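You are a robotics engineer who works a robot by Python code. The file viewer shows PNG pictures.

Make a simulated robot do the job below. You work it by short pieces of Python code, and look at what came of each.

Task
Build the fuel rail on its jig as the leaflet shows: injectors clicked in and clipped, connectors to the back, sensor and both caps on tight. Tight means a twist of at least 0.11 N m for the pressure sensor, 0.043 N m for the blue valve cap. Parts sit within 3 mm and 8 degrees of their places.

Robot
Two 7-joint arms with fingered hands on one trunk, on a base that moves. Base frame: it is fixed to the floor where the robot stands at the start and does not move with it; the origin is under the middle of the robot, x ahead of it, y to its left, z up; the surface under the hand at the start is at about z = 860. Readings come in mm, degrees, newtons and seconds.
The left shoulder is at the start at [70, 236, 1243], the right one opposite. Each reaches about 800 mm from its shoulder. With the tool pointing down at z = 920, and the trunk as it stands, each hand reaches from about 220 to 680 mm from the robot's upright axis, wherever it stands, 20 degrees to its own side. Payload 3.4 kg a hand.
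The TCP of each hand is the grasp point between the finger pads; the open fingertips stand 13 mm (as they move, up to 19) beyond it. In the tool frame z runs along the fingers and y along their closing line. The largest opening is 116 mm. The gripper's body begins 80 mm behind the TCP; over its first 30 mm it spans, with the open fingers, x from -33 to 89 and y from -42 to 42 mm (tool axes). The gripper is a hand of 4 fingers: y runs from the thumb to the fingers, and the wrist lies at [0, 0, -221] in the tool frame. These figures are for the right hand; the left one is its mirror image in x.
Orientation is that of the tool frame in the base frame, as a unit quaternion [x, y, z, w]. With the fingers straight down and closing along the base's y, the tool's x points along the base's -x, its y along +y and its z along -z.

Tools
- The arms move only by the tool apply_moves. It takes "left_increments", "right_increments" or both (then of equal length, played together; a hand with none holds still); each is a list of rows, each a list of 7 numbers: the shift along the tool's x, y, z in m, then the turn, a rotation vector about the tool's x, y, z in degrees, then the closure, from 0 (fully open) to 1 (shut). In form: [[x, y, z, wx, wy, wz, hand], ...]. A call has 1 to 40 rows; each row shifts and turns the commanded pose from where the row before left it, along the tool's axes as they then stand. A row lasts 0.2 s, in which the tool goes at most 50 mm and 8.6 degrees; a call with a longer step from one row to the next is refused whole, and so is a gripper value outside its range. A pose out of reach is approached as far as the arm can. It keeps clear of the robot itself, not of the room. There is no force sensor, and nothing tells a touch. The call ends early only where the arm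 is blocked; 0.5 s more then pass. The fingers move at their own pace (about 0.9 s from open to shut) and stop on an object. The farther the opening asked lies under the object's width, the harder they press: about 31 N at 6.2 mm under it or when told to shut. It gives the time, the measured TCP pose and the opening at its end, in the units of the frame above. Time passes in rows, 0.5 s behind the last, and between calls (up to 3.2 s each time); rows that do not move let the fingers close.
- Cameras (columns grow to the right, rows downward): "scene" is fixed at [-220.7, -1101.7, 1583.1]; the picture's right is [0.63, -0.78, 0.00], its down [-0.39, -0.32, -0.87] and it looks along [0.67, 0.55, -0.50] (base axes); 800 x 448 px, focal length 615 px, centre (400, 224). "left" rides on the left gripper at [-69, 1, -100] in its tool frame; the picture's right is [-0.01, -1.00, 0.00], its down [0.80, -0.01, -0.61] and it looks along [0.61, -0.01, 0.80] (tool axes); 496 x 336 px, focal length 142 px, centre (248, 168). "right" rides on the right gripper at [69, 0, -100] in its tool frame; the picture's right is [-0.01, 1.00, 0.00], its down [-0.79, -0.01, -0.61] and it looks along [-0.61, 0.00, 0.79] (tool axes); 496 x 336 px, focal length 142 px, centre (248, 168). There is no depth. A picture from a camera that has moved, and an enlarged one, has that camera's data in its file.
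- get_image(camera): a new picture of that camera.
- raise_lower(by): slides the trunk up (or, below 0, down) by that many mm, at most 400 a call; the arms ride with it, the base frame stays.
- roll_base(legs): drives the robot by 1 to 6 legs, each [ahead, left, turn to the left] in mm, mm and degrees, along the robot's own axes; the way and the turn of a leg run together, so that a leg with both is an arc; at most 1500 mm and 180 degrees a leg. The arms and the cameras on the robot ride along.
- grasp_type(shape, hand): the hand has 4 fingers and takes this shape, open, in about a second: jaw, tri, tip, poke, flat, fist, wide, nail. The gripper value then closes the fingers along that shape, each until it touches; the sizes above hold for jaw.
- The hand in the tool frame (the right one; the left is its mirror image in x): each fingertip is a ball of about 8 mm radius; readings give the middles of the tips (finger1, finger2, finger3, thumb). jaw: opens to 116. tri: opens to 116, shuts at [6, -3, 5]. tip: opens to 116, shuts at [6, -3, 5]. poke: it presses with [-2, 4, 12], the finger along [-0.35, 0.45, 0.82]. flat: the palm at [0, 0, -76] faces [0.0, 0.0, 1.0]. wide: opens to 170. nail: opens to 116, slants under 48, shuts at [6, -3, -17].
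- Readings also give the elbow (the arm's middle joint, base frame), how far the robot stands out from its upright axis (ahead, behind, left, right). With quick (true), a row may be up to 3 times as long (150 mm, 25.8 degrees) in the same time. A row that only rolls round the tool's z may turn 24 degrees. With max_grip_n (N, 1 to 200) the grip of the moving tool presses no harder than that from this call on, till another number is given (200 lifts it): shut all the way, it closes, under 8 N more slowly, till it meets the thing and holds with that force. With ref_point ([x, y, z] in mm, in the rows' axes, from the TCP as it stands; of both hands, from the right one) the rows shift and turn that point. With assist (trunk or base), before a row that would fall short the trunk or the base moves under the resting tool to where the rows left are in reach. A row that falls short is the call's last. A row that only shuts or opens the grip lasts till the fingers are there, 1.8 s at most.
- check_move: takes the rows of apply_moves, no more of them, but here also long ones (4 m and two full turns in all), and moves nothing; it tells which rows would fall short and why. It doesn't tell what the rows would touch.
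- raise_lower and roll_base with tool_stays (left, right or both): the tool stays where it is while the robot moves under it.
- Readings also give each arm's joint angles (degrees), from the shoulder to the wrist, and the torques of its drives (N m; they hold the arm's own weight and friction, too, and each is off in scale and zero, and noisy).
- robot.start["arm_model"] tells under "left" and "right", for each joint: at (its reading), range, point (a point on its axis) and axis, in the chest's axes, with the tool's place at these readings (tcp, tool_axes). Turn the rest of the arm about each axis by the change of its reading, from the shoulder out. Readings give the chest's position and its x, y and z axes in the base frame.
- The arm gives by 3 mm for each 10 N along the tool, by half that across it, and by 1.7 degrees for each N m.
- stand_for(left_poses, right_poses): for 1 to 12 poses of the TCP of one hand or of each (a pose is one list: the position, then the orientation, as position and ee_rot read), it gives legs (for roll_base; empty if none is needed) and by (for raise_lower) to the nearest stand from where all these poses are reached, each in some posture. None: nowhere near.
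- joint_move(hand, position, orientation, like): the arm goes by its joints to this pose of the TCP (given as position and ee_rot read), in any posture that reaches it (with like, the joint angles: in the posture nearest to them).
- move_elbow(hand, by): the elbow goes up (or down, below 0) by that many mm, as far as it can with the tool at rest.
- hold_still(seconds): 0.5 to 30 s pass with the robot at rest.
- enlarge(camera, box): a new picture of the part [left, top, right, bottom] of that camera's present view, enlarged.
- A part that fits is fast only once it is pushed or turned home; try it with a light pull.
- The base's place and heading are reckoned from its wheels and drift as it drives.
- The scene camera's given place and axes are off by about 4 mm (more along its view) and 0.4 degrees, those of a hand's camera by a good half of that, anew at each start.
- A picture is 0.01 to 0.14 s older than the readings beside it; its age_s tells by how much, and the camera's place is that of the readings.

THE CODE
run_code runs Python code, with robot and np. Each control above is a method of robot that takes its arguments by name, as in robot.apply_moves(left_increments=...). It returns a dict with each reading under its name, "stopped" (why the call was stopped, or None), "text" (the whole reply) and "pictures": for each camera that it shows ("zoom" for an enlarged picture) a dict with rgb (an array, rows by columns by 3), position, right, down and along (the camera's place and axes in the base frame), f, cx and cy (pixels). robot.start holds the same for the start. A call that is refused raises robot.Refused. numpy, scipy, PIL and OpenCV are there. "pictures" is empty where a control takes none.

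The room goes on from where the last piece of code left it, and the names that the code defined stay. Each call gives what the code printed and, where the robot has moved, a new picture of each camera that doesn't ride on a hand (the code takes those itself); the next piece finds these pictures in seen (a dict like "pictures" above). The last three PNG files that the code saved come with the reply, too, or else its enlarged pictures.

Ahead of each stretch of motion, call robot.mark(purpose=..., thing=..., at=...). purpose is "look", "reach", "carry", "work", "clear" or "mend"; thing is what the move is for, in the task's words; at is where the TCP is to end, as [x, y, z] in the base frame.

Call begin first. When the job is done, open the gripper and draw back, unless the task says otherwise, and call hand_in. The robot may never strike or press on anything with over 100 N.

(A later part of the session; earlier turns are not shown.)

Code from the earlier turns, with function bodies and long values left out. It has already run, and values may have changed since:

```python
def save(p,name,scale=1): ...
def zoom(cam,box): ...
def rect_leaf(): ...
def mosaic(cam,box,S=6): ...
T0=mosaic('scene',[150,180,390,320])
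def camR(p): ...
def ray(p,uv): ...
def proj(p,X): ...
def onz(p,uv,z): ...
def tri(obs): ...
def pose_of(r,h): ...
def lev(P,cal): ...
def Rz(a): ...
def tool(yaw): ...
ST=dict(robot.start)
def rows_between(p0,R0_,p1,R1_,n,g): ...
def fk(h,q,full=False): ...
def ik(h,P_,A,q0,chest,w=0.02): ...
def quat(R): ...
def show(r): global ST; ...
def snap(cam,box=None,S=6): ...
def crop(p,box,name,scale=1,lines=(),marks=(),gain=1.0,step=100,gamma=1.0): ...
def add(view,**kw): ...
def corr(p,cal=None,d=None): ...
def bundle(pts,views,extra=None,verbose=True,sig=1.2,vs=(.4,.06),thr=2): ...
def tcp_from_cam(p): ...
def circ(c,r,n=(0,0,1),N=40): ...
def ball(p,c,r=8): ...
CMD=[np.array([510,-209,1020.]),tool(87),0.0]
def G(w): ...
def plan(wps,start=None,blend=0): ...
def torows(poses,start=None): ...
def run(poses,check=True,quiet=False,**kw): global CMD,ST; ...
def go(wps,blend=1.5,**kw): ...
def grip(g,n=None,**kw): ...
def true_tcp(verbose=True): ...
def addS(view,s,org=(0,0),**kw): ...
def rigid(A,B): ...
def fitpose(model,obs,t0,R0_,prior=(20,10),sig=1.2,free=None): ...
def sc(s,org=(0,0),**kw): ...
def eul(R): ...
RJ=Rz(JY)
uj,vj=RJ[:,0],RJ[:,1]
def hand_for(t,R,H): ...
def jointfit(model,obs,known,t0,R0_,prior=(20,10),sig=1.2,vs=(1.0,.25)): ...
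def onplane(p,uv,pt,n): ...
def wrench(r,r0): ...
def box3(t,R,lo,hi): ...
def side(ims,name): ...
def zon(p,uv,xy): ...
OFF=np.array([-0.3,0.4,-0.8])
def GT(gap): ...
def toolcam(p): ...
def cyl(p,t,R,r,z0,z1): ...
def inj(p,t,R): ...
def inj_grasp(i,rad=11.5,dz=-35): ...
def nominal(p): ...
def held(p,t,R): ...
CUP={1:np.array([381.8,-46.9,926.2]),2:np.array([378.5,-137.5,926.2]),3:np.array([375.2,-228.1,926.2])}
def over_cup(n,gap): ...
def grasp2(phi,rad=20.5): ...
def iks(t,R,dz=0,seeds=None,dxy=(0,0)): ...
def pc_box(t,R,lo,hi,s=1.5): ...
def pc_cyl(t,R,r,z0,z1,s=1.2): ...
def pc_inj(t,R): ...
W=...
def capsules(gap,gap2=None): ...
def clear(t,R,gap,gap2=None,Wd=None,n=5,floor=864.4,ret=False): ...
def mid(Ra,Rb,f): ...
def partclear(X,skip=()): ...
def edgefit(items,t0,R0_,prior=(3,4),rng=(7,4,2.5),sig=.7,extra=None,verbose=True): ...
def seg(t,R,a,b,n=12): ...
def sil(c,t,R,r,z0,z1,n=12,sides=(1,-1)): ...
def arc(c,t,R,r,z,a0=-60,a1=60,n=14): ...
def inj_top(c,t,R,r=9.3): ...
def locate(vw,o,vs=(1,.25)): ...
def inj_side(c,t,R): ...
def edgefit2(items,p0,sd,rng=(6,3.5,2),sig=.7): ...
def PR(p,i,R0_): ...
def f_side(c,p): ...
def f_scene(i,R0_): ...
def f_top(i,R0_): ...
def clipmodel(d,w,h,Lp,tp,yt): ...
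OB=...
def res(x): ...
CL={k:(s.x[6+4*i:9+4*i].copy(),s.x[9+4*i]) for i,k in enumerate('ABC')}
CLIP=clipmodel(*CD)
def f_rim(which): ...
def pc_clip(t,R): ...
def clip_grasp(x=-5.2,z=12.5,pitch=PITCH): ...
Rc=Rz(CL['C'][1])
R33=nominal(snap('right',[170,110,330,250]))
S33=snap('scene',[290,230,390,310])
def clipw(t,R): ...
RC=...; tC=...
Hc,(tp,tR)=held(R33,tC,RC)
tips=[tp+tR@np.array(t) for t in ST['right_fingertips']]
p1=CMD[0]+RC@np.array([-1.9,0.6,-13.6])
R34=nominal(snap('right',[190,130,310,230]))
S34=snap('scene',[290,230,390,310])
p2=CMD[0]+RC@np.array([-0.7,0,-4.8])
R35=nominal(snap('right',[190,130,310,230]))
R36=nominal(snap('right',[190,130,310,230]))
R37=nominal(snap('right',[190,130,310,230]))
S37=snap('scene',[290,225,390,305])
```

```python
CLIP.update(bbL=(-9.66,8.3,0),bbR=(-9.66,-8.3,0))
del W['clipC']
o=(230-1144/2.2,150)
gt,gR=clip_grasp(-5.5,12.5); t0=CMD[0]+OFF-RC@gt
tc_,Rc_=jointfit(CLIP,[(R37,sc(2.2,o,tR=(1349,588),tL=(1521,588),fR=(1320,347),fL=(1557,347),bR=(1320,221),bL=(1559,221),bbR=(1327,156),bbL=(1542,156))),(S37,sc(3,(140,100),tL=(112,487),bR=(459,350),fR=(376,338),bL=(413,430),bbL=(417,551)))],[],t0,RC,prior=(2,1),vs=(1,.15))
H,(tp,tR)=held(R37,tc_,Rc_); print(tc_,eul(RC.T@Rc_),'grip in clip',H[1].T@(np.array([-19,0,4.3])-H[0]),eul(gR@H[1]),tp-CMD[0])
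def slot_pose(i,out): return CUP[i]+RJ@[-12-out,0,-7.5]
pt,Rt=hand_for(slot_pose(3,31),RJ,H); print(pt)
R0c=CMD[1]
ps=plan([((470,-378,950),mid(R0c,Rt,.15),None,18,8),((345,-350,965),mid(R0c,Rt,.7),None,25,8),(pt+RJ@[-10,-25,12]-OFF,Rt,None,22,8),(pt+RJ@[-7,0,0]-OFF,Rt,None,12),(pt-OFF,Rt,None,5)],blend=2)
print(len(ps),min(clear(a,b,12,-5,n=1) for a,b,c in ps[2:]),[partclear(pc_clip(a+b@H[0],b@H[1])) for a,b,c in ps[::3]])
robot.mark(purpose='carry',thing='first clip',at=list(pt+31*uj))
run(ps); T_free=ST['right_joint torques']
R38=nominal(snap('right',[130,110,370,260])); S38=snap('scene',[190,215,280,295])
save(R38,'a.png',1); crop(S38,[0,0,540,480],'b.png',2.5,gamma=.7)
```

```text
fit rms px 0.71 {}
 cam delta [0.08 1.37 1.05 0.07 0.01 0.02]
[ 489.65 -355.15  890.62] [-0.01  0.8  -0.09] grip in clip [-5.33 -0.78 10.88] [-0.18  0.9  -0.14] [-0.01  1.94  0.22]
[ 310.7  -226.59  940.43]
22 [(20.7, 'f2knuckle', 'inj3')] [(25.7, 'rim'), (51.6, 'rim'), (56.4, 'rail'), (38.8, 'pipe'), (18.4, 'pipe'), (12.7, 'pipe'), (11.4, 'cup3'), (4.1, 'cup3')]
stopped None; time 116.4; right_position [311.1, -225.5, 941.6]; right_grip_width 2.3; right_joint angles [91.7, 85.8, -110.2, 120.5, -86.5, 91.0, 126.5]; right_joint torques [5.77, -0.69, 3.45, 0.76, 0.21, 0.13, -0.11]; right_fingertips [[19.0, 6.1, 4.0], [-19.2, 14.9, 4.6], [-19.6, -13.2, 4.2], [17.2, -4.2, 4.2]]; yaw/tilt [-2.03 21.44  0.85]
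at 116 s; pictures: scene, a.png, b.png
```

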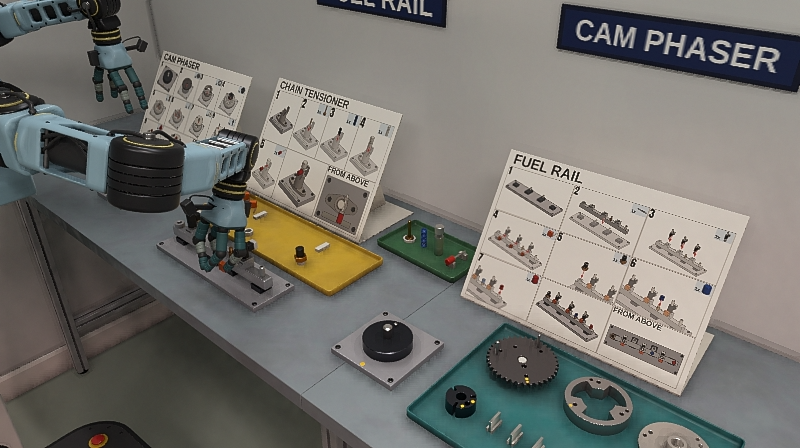

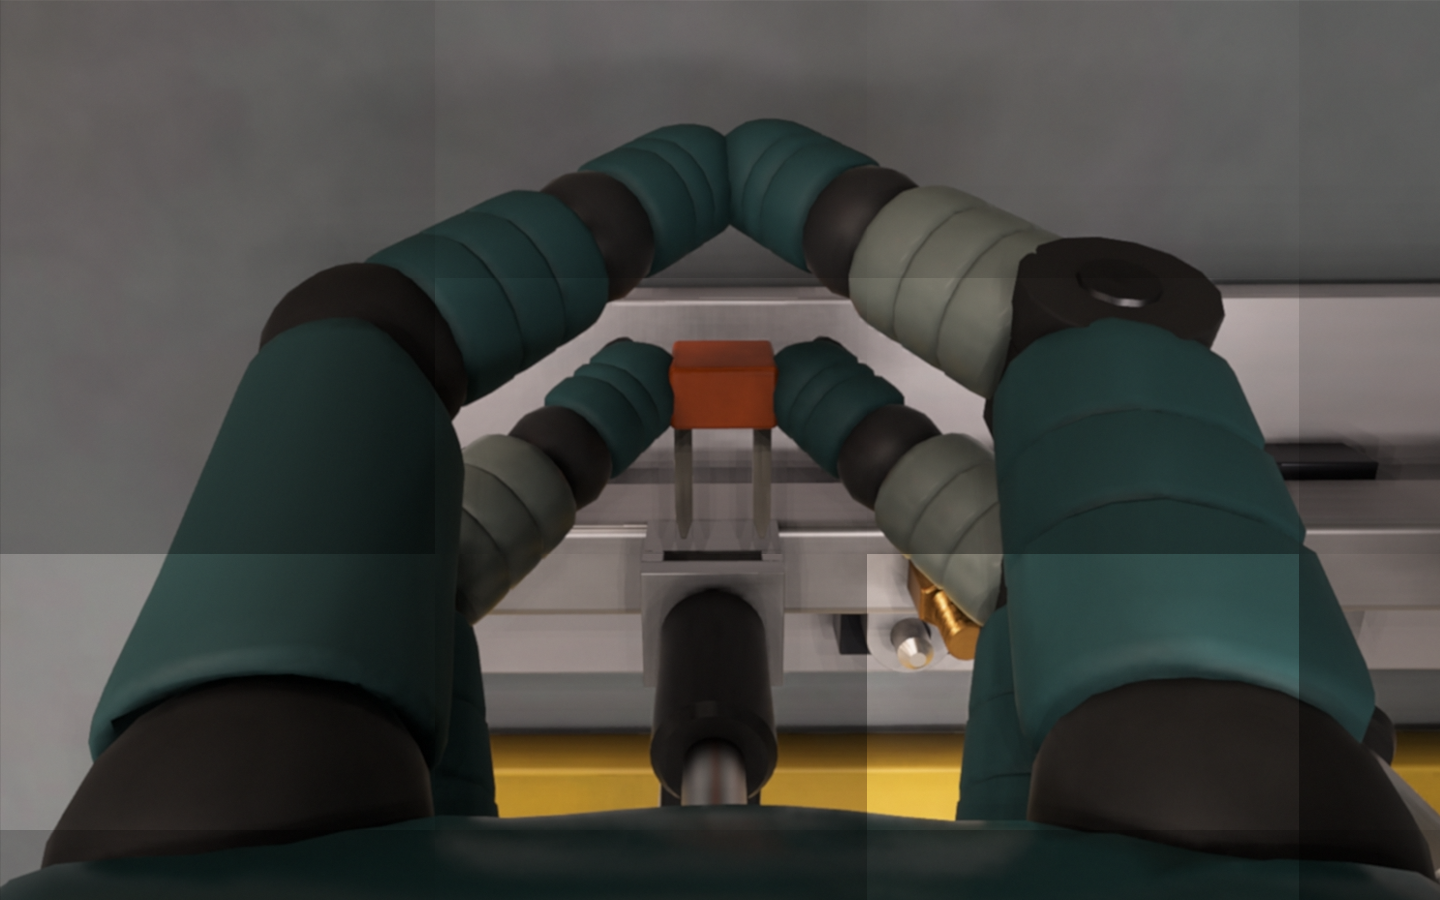

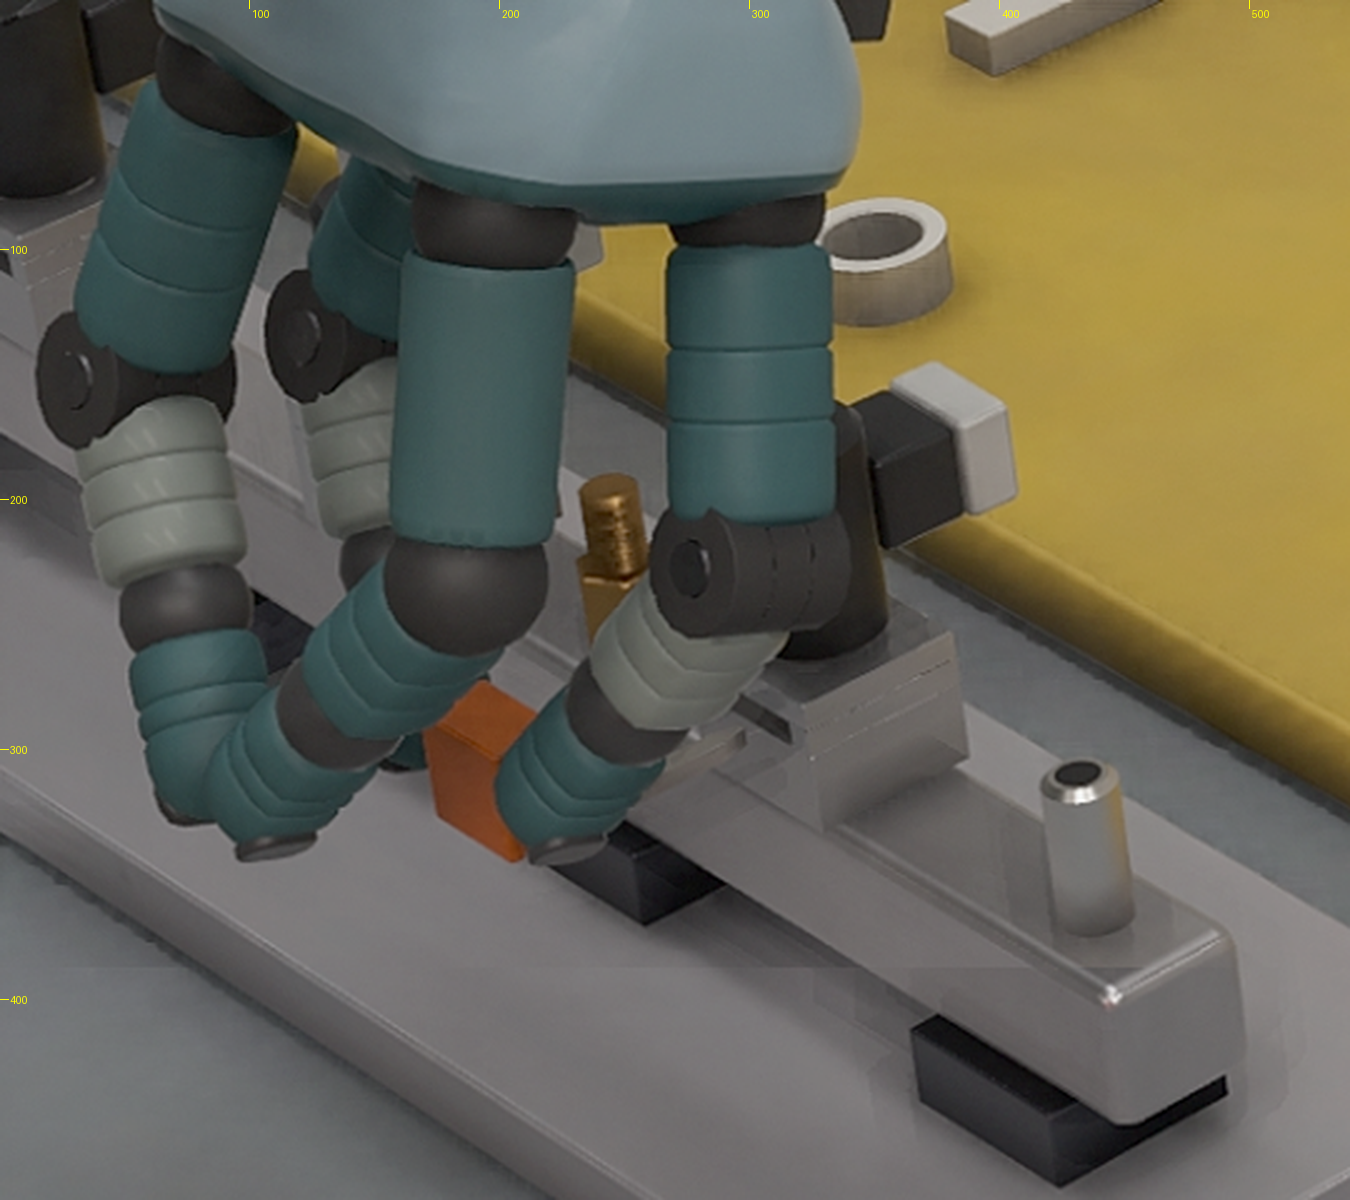

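```python
def slotw(i,u=-12): return [np.array([[u,9.1,-4.1],[u,-9.1,-4.1],[u,-9.1,-8.1],[u,9.1,-8.1],[u,9.1,-4.1]])@RJ.T+CUP[i]]
side([crop(R38,[620,320,820,620],None,4,gamma=.6,step=50),crop(S38,[160,230,400,360],None,4.5,gamma=.6,step=50,lines=[(l,(255,0,0)) for l in slotw(3)])],'a.png')
```

```text
at 116 s; pictures: a.png
```

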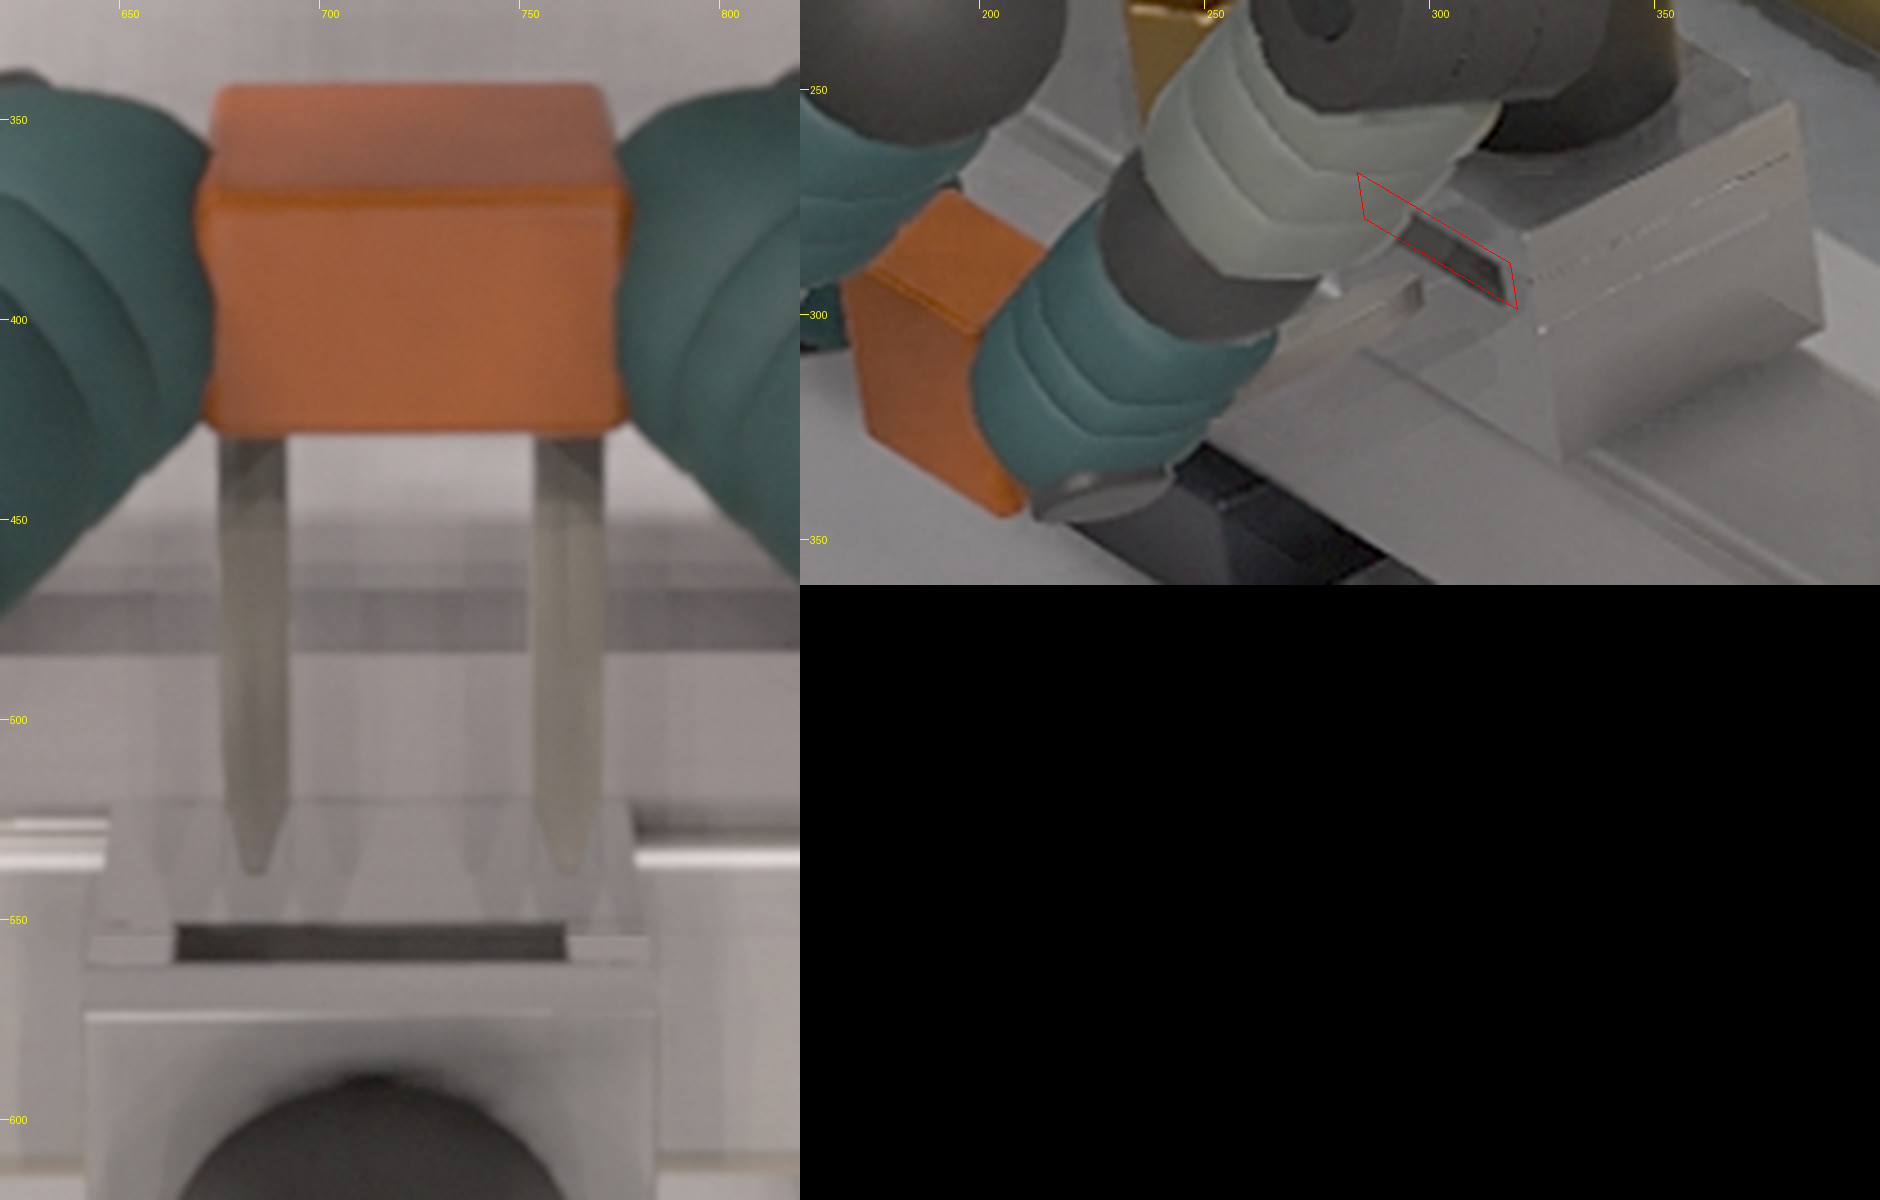

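```python
CUPM=dict(mm=(-12,-13,0),mp=(-12,13,0),pm=(12,-13,0),pp=(12,13,0),sTR=(-12,-9.05,-4.1),sTL=(-12,9.05,-4.1),sBR=(-12,-9.05,-8.1),sBL=(-12,9.05,-8.1))
CLIP.update(tRb=(26.6,-7.06,0),tLb=(26.6,7.06,0))
def clipfit(i,Rv,Sv,hc,sc_,hk,sk,known,out):
    tk,Rk=jointfit(CUPM,[(Rv,hc),(Sv,sc_)],[(Rv,known)],CUP[i],RJ,prior=(.6,.6,.15,.15,.3,.2),vs=(1,.2))
    t,R=fitpose(CLIP,[(Rv,hk),(Sv,sk)],slot_pose(i,out),RJ,prior=(3,3,3,1,1,1.5))
    rel=Rk.T@(t+R@np.array([26.6,0,1.4])-tk)-[-12,0,-6.1]
    print('cup shift',tk-CUP[i],'tips to slot centre',rel,'angles zyx',eul(Rk.T@R))
    return t,R,tk,Rk,rel
oh=(620,320); os_=(160-800/4.5,230)
t,R,tk,Rk,rel=clipfit(3,R38,S38,sc(4,oh,mm=(84,1017),mp=(657,1013),sTR=(173,964),sTL=(569,961),sBR=(175,925),sBL=(566,922)),sc(4.5,os_,mm=(1526,236),pm=(1792,101),sTR=(1501,264),sBR=(1507,305)),
 sc(4,oh,tR=(255,877),tL=(568,876),fR=(199,433),fL=(630,431),bR=(200,205),bL=(631,200),bbR=(217,87),bbL=(603,83)),sc(4.5,os_,tR=(1417,276),tRb=(1422,304),fL=(949,187),bbL=(866,432),bbR=(1003,518)),sc(1,pinB=(916,659)),31)
```

```text
fit rms px 0.72 {}
 cam delta [-0.98  1.92  0.51  0.17  0.04  0.07]
fit rms px 0.6720845743255315 max 1.5466756968906452
cup shift [-0.4   0.55  0.02] tips to slot centre [-4.7   1.82  0.75] angles zyx [-0.02 -0.18  0.37]
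at 116 s; pictures: none, as the robot has not moved
```

```python
p1=CMD[0]+RJ@np.array([3.9,-rel[1],-rel[2]])
run([(CMD[0]+RJ@np.array([1.5,-rel[1]*.7,-rel[2]*.7]),CMD[1],1.),(p1,CMD[1],1.)])
R39=nominal(snap('right',[220,150,300,230])); S39=snap('scene',[205,245,265,285])
side([crop(R39,[80,80,280,380],None,4,gamma=.6,step=50),crop(S39,[70,50,310,180],None,4.5,gamma=.6,step=50)],'a.png')
```

```text
stopped None; time 117.4; right_position [316.0, -227.9, 940.6]; right_grip_width 2.3; right_joint angles [91.5, 85.2, -110.1, 119.4, -86.4, 90.8, 125.8]; right_joint torques [6.46, -0.81, 3.58, 0.82, 0.21, 0.27, -0.05]; right_fingertips [[19.0, 6.1, 4.0], [-19.2, 14.9, 4.6], [-19.6, -13.2, 4.2], [17.2, -4.2, 4.2]]; yaw/tilt [-2.03 21.44  0.85]
at 117 s; pictures: scene, a.png
```

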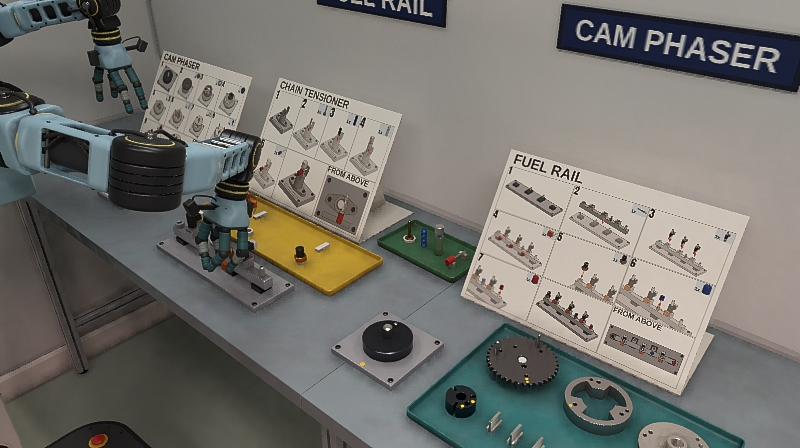

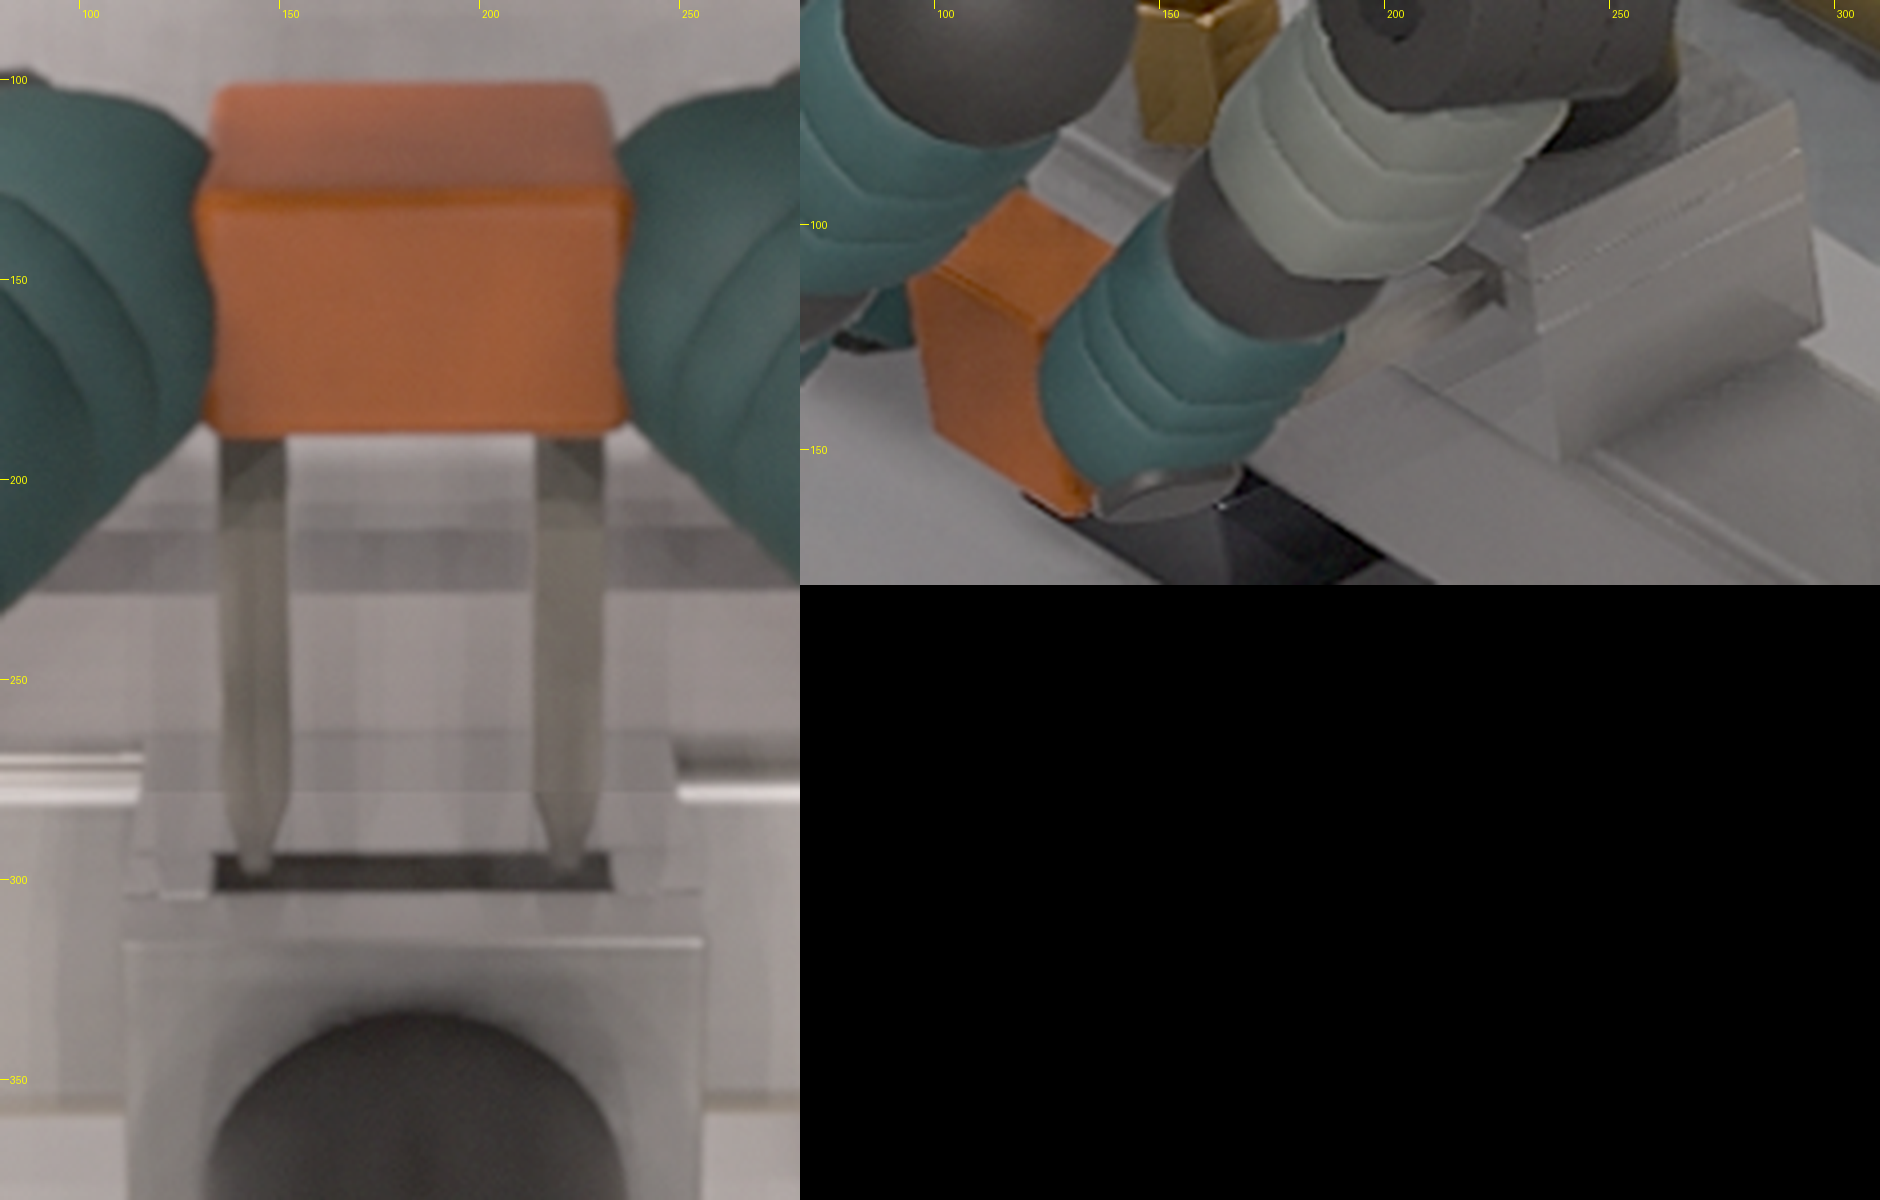

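```python
robot.mark(purpose='work',thing='first clip',at=list(p1+27.4*uj))
run([(p1+uj*a,CMD[1],1.) for a in(1.5,3.5,6,9,12)])
print(wrench(ST,T_free))
R40=nominal(snap('right',[220,150,300,230])); S40=snap('scene',[205,245,265,285])
side([crop(R40,[80,80,280,320],None,3,gamma=.6,step=50),crop(S40,[70,30,310,180],None,4.5,gamma=.6,step=50)],'a.png')
```

```text
stopped None; time 119.0; right_position [327.0, -227.5, 941.6]; right_grip_width 2.3; right_joint angles [91.4, 83.0, -109.5, 116.7, -85.5, 90.9, 125.2]; right_joint torques [6.97, -0.71, 3.58, 0.92, 0.17, 0.22, -0.03]; right_fingertips [[19.0, 6.1, 4.0], [-19.2, 14.9, 4.6], [-19.6, -13.2, 4.2], [17.2, -4.2, 4.2]]; yaw/tilt [-2.03 21.44  0.85]
[ 0.28  0.06  2.31 -0.12 -0.07 -0.04]
at 119 s; pictures: scene, a.png
```

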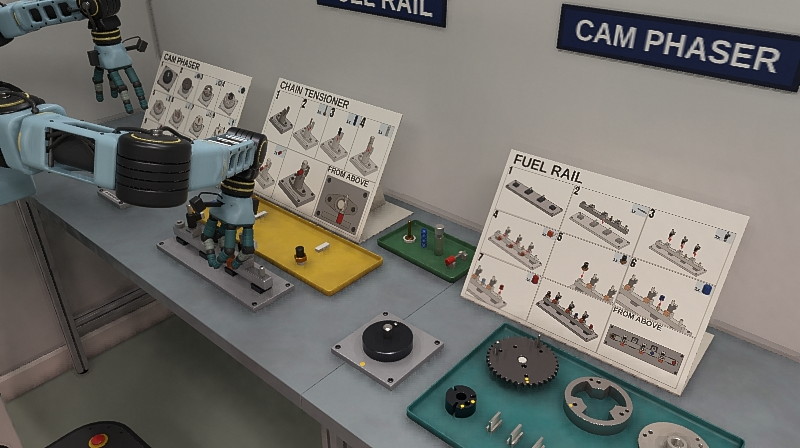

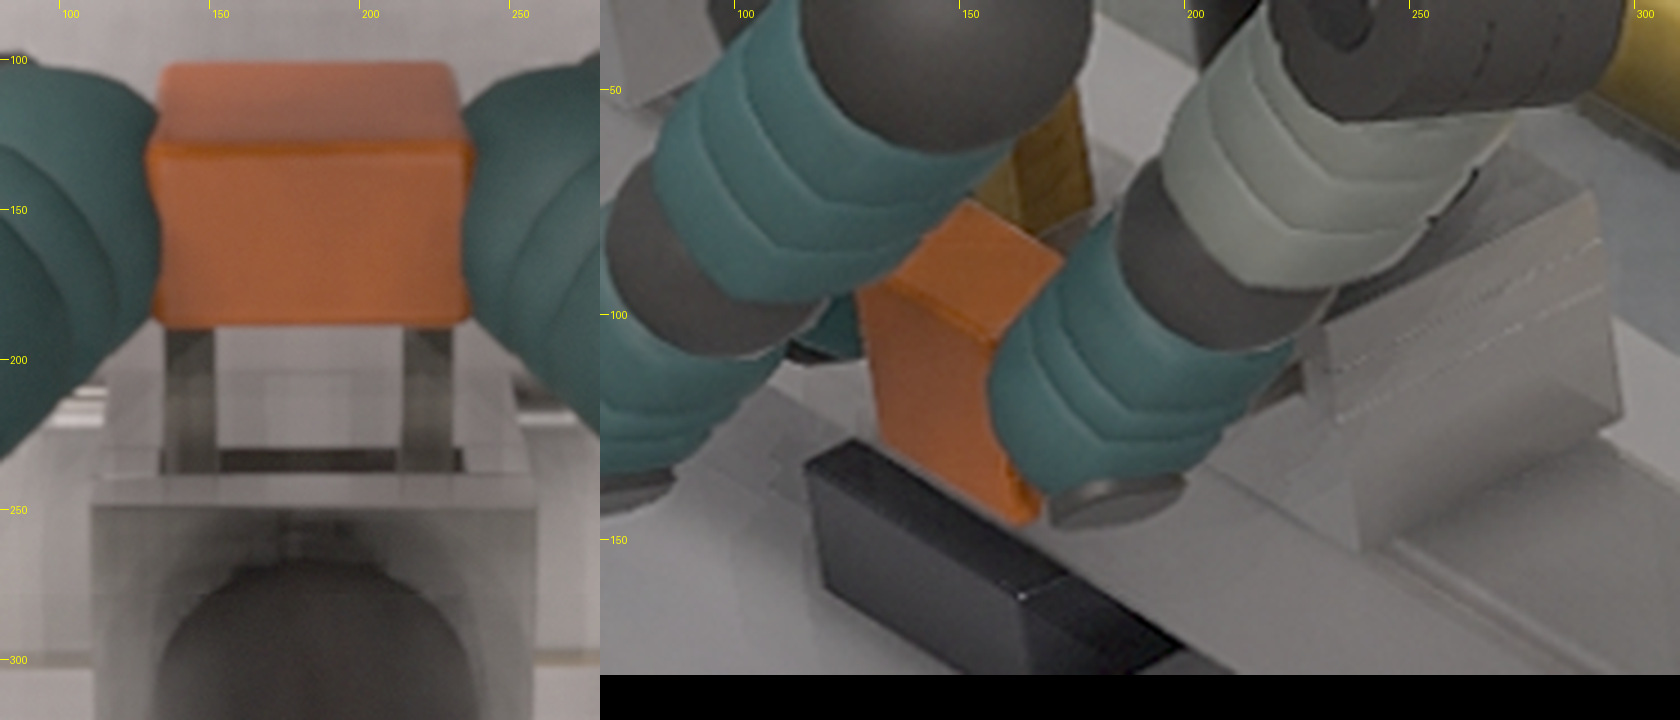

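```python
T_free=ST['right_joint torques']
run([(p1+uj*a,CMD[1],1.) for a in(16,20,23,25.5,27.5,29)])
print(wrench(ST,T_free))
R41=nominal(snap('right',[220,150,300,230])); S41=snap('scene',[205,235,265,285])
side([crop(R41,[60,60,300,320],None,3,gamma=.6,step=50),crop(S41,[70,30,330,260],None,3.5,gamma=.6,step=50,lines=box3(tk,RJ,(-12,-13,-20),(12,13,0))+[(l,(255,0,0)) for l in clipw(tk+RJ@[-12,0,-7.5],RJ)[:6]])],'a.png')
```

```text
stopped None; time 120.5; right_position [342.6, -229.1, 941.7]; right_grip_width 1.9; right_joint angles [91.1, 80.0, -108.9, 113.1, -84.5, 91.0, 124.5]; right_joint torques [7.45, -0.89, 4.47, 0.36, -0.03, -0.31, -0.13]; right_fingertips [[19.0, 6.1, 4.0], [-19.2, 14.9, 4.6], [-19.6, -13.2, 4.2], [17.2, -4.2, 4.2]]; yaw/tilt [-2.03 21.44  0.85]
[ 2.66 -0.29 -0.44  0.2   0.03  0.03]
at 120 s; pictures: scene, a.png
```

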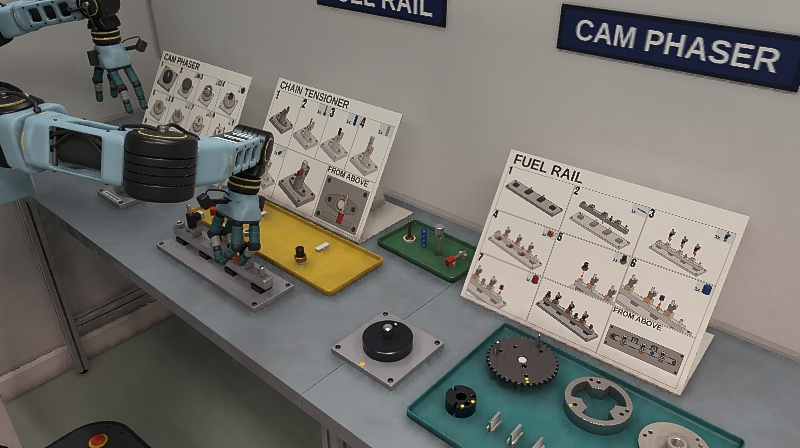

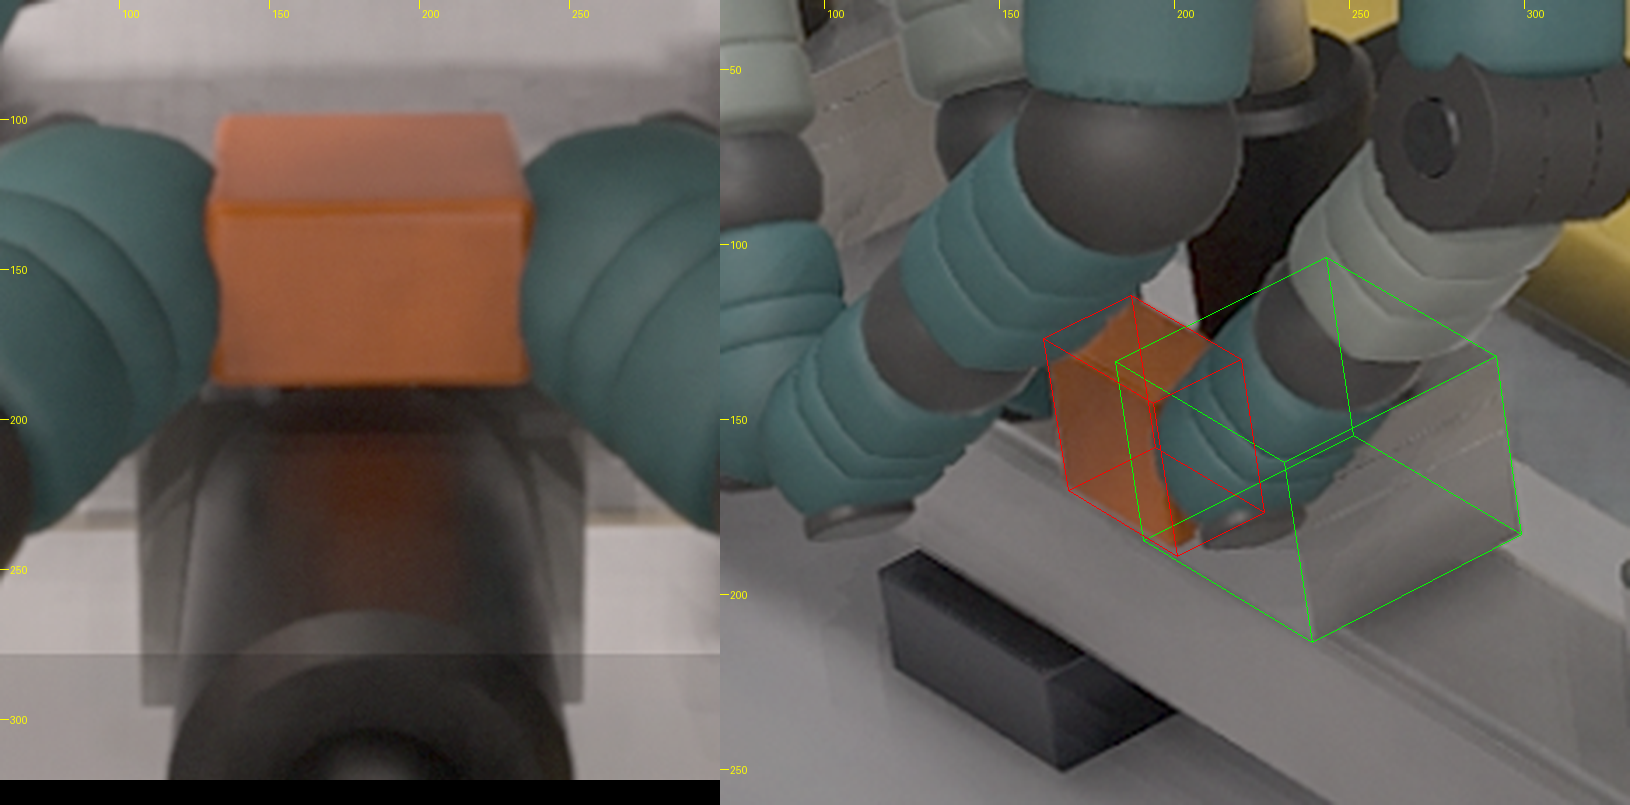

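```python
run([(p1+uj*a,CMD[1],1.) for a in(30,31)])
print(wrench(ST,T_free))
R42=nominal(snap('right',[220,150,300,230])); S42=snap('scene',[205,235,265,285])
run([(p1+uj*a,CMD[1],1.) for a in(28.5,26,24)])
print(wrench(ST,T_free))
R43=nominal(snap('right',[220,150,300,230])); S43=snap('scene',[205,235,265,285])
L_=box3(tk,RJ,(-12,-13,-20),(12,13,0))+[(l,(255,0,0)) for l in clipw(tk+RJ@[-12,0,-7.5],RJ)[:6]]
side([crop(R_,[60,60,300,320],None,3,gamma=.6,step=50) for R_ in(R42,R43)],'a.png')
side([crop(S_,[130,80,330,230],None,4,gamma=.6,step=50,lines=L_) for S_ in(S42,S43)],'b.png')
```

```text
stopped None; time 121.1; right_position [343.5, -229.4, 940.7]; right_grip_width 1.8; right_joint angles [91.0, 79.5, -108.9, 112.4, -84.3, 91.0, 124.3]; right_joint torques [8.27, -1.56, 5.13, -0.4, -0.63, -1.22, -0.13]; right_fingertips [[19.0, 6.1, 4.0], [-19.2, 14.9, 4.6], [-19.6, -13.2, 4.2], [17.2, -4.2, 4.2]]; yaw/tilt [-2.15 21.55  0.88]
[ 7.17 -0.19 -2.84  0.16  0.06  0.04]
stopped None; time 122.1; right_position [340.4, -229.0, 940.8]; right_grip_width 1.8; right_joint angles [90.9, 80.8, -108.8, 113.9, -84.9, 90.8, 124.6]; right_joint torques [6.87, 0.12, 3.66, 1.09, 0.24, 0.3, -0.05]; right_fingertips [[19.0, 6.1, 4.0], [-19.2, 14.9, 4.6], [-19.6, -13.2, 4.2], [17.2, -4.2, 4.2]]; yaw/tilt [-2.02 21.3   0.85]
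[-1.23 -0.85  0.59  0.19 -0.19 -0.06]
at 122 s; pictures: scene, a.png, b.png
```

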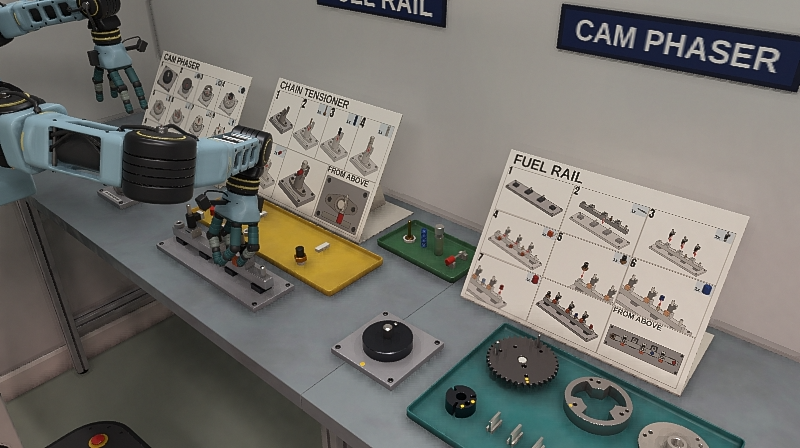

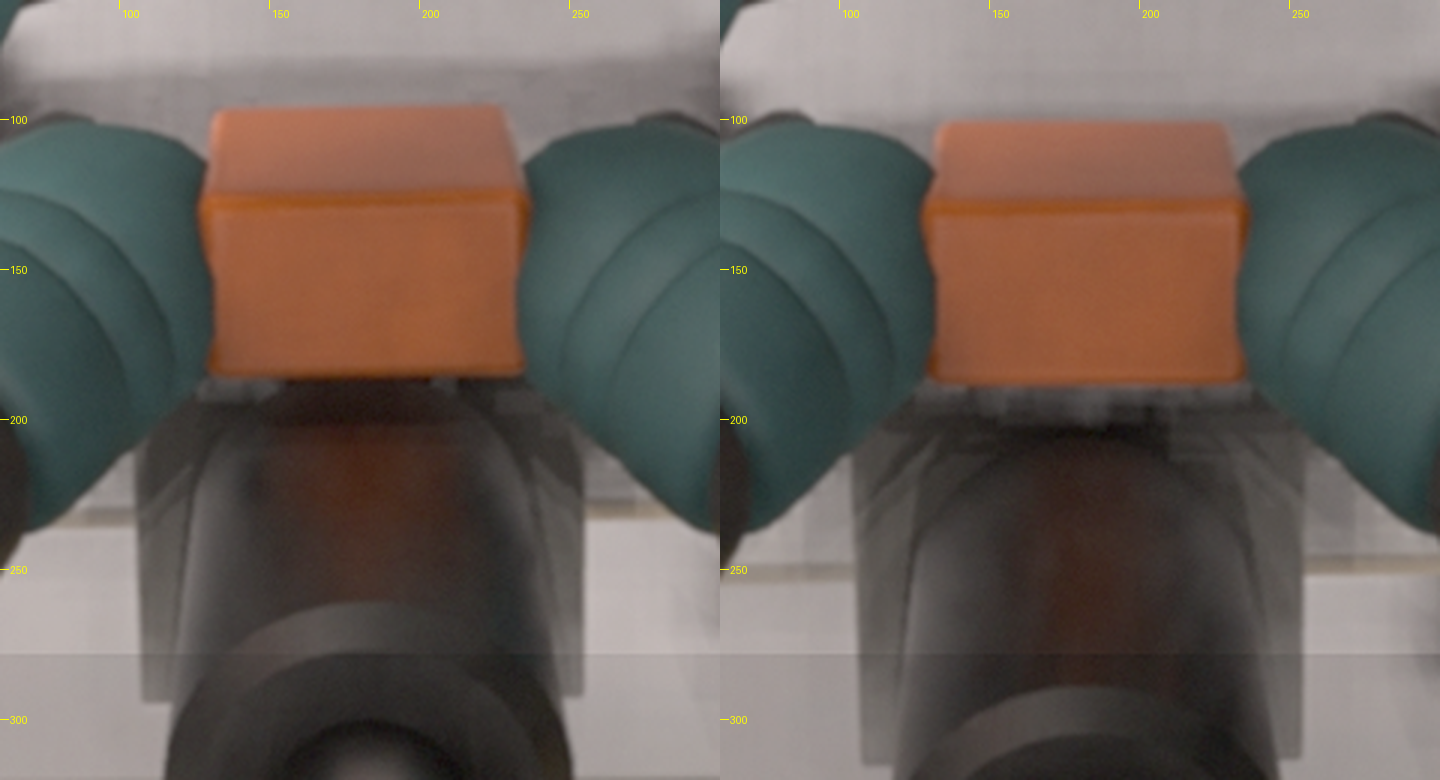

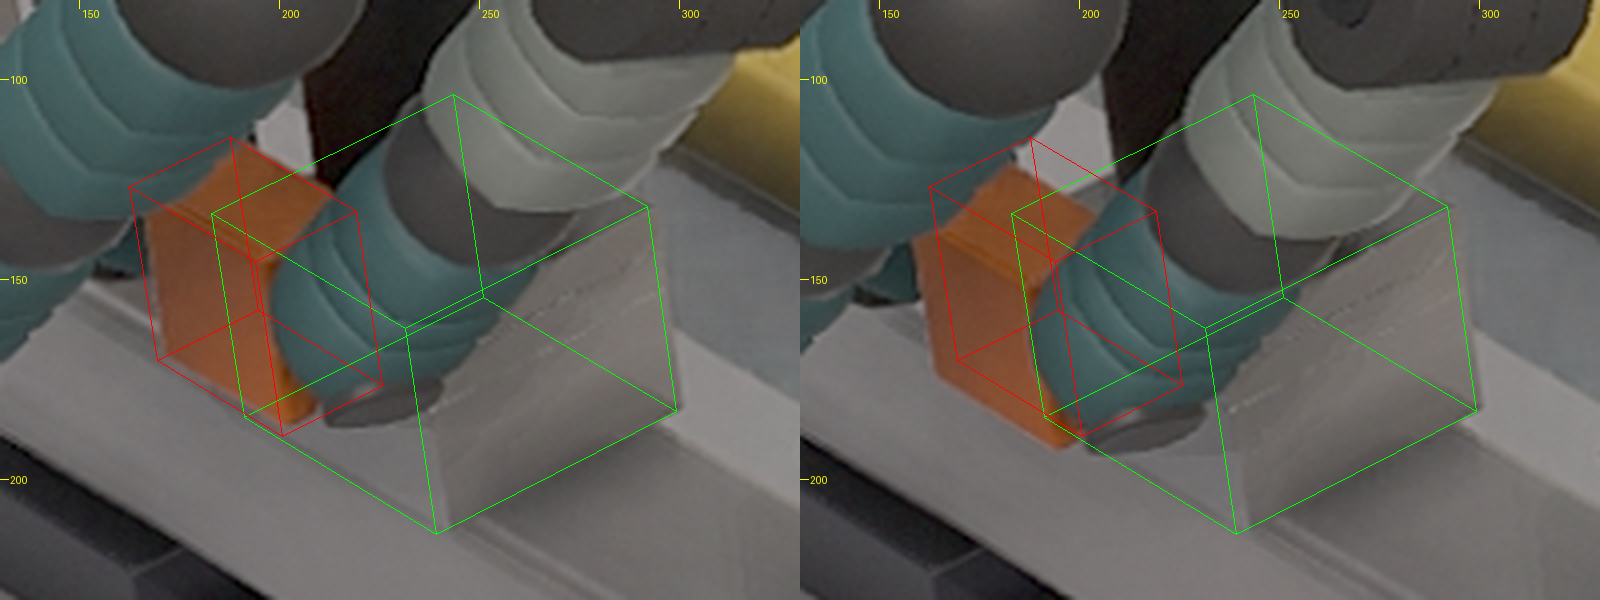

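```python
robot.mark(purpose='mend',thing='first clip',at=list(p1+27*uj))
p2=CMD[0]+RJ@[-2.0,0,1.8]
run([(CMD[0],CMD[1],G(21)),(CMD[0],CMD[1],G(21)),(p2,CMD[1],G(21))],quiet=True,max_grip_n=16)
r=grip(1.0,n=16,quiet=True); run([tuple(CMD)]*2,check=False); T_free=ST['right_joint torques']
R44=nominal(snap('right',[220,150,300,230])); S44=snap('scene',[205,235,265,285])
run([(p2+uj*a,CMD[1],1.) for a in(2,4,5.5,7)])
print(wrench(ST,T_free))
R45=nominal(snap('right',[220,150,300,230])); S45=snap('scene',[205,235,265,285])
side([crop(R_,[60,60,300,320],None,3,gamma=.6,step=50) for R_ in(R44,R45)],'a.png')
side([crop(S_,[130,80,330,230],None,4,gamma=.6,step=50,lines=L_) for S_ in(S44,S45)],'b.png')
```

```text
stopped None; time 125.7; right_position [337.1, -229.8, 943.6]; right_grip_width 5.5; right_joint angles [91.0, 81.1, -108.6, 114.4, -84.8, 91.2, 124.8]; right_joint torques [7.08, -0.16, 3.6, 0.84, 0.15, 0.22, -0.09]; right_fingertips [[18.8, 5.0, 3.4], [-18.7, 14.2, 3.6], [-19.3, -13.9, 3.5], [17.2, -6.1, 2.8]]; yaw/tilt [-2.03 21.44  0.85]
stopped None; time 126.8; right_position [341.1, -228.7, 944.1]; right_grip_width 5.5; right_joint angles [90.8, 79.9, -108.4, 113.0, -84.3, 91.3, 124.4]; right_joint torques [8.21, -1.27, 5.03, -0.31, -0.58, -1.08, -0.12]; right_fingertips [[18.8, 5.0, 3.4], [-18.7, 14.2, 3.6], [-19.3, -13.9, 3.5], [17.2, -6.1, 2.8]]; yaw/tilt [-2.17 21.3   0.99]
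[ 6.76  0.43 -2.64  0.    0.11  0.03]
at 127 s; pictures: scene, a.png, b.png
```

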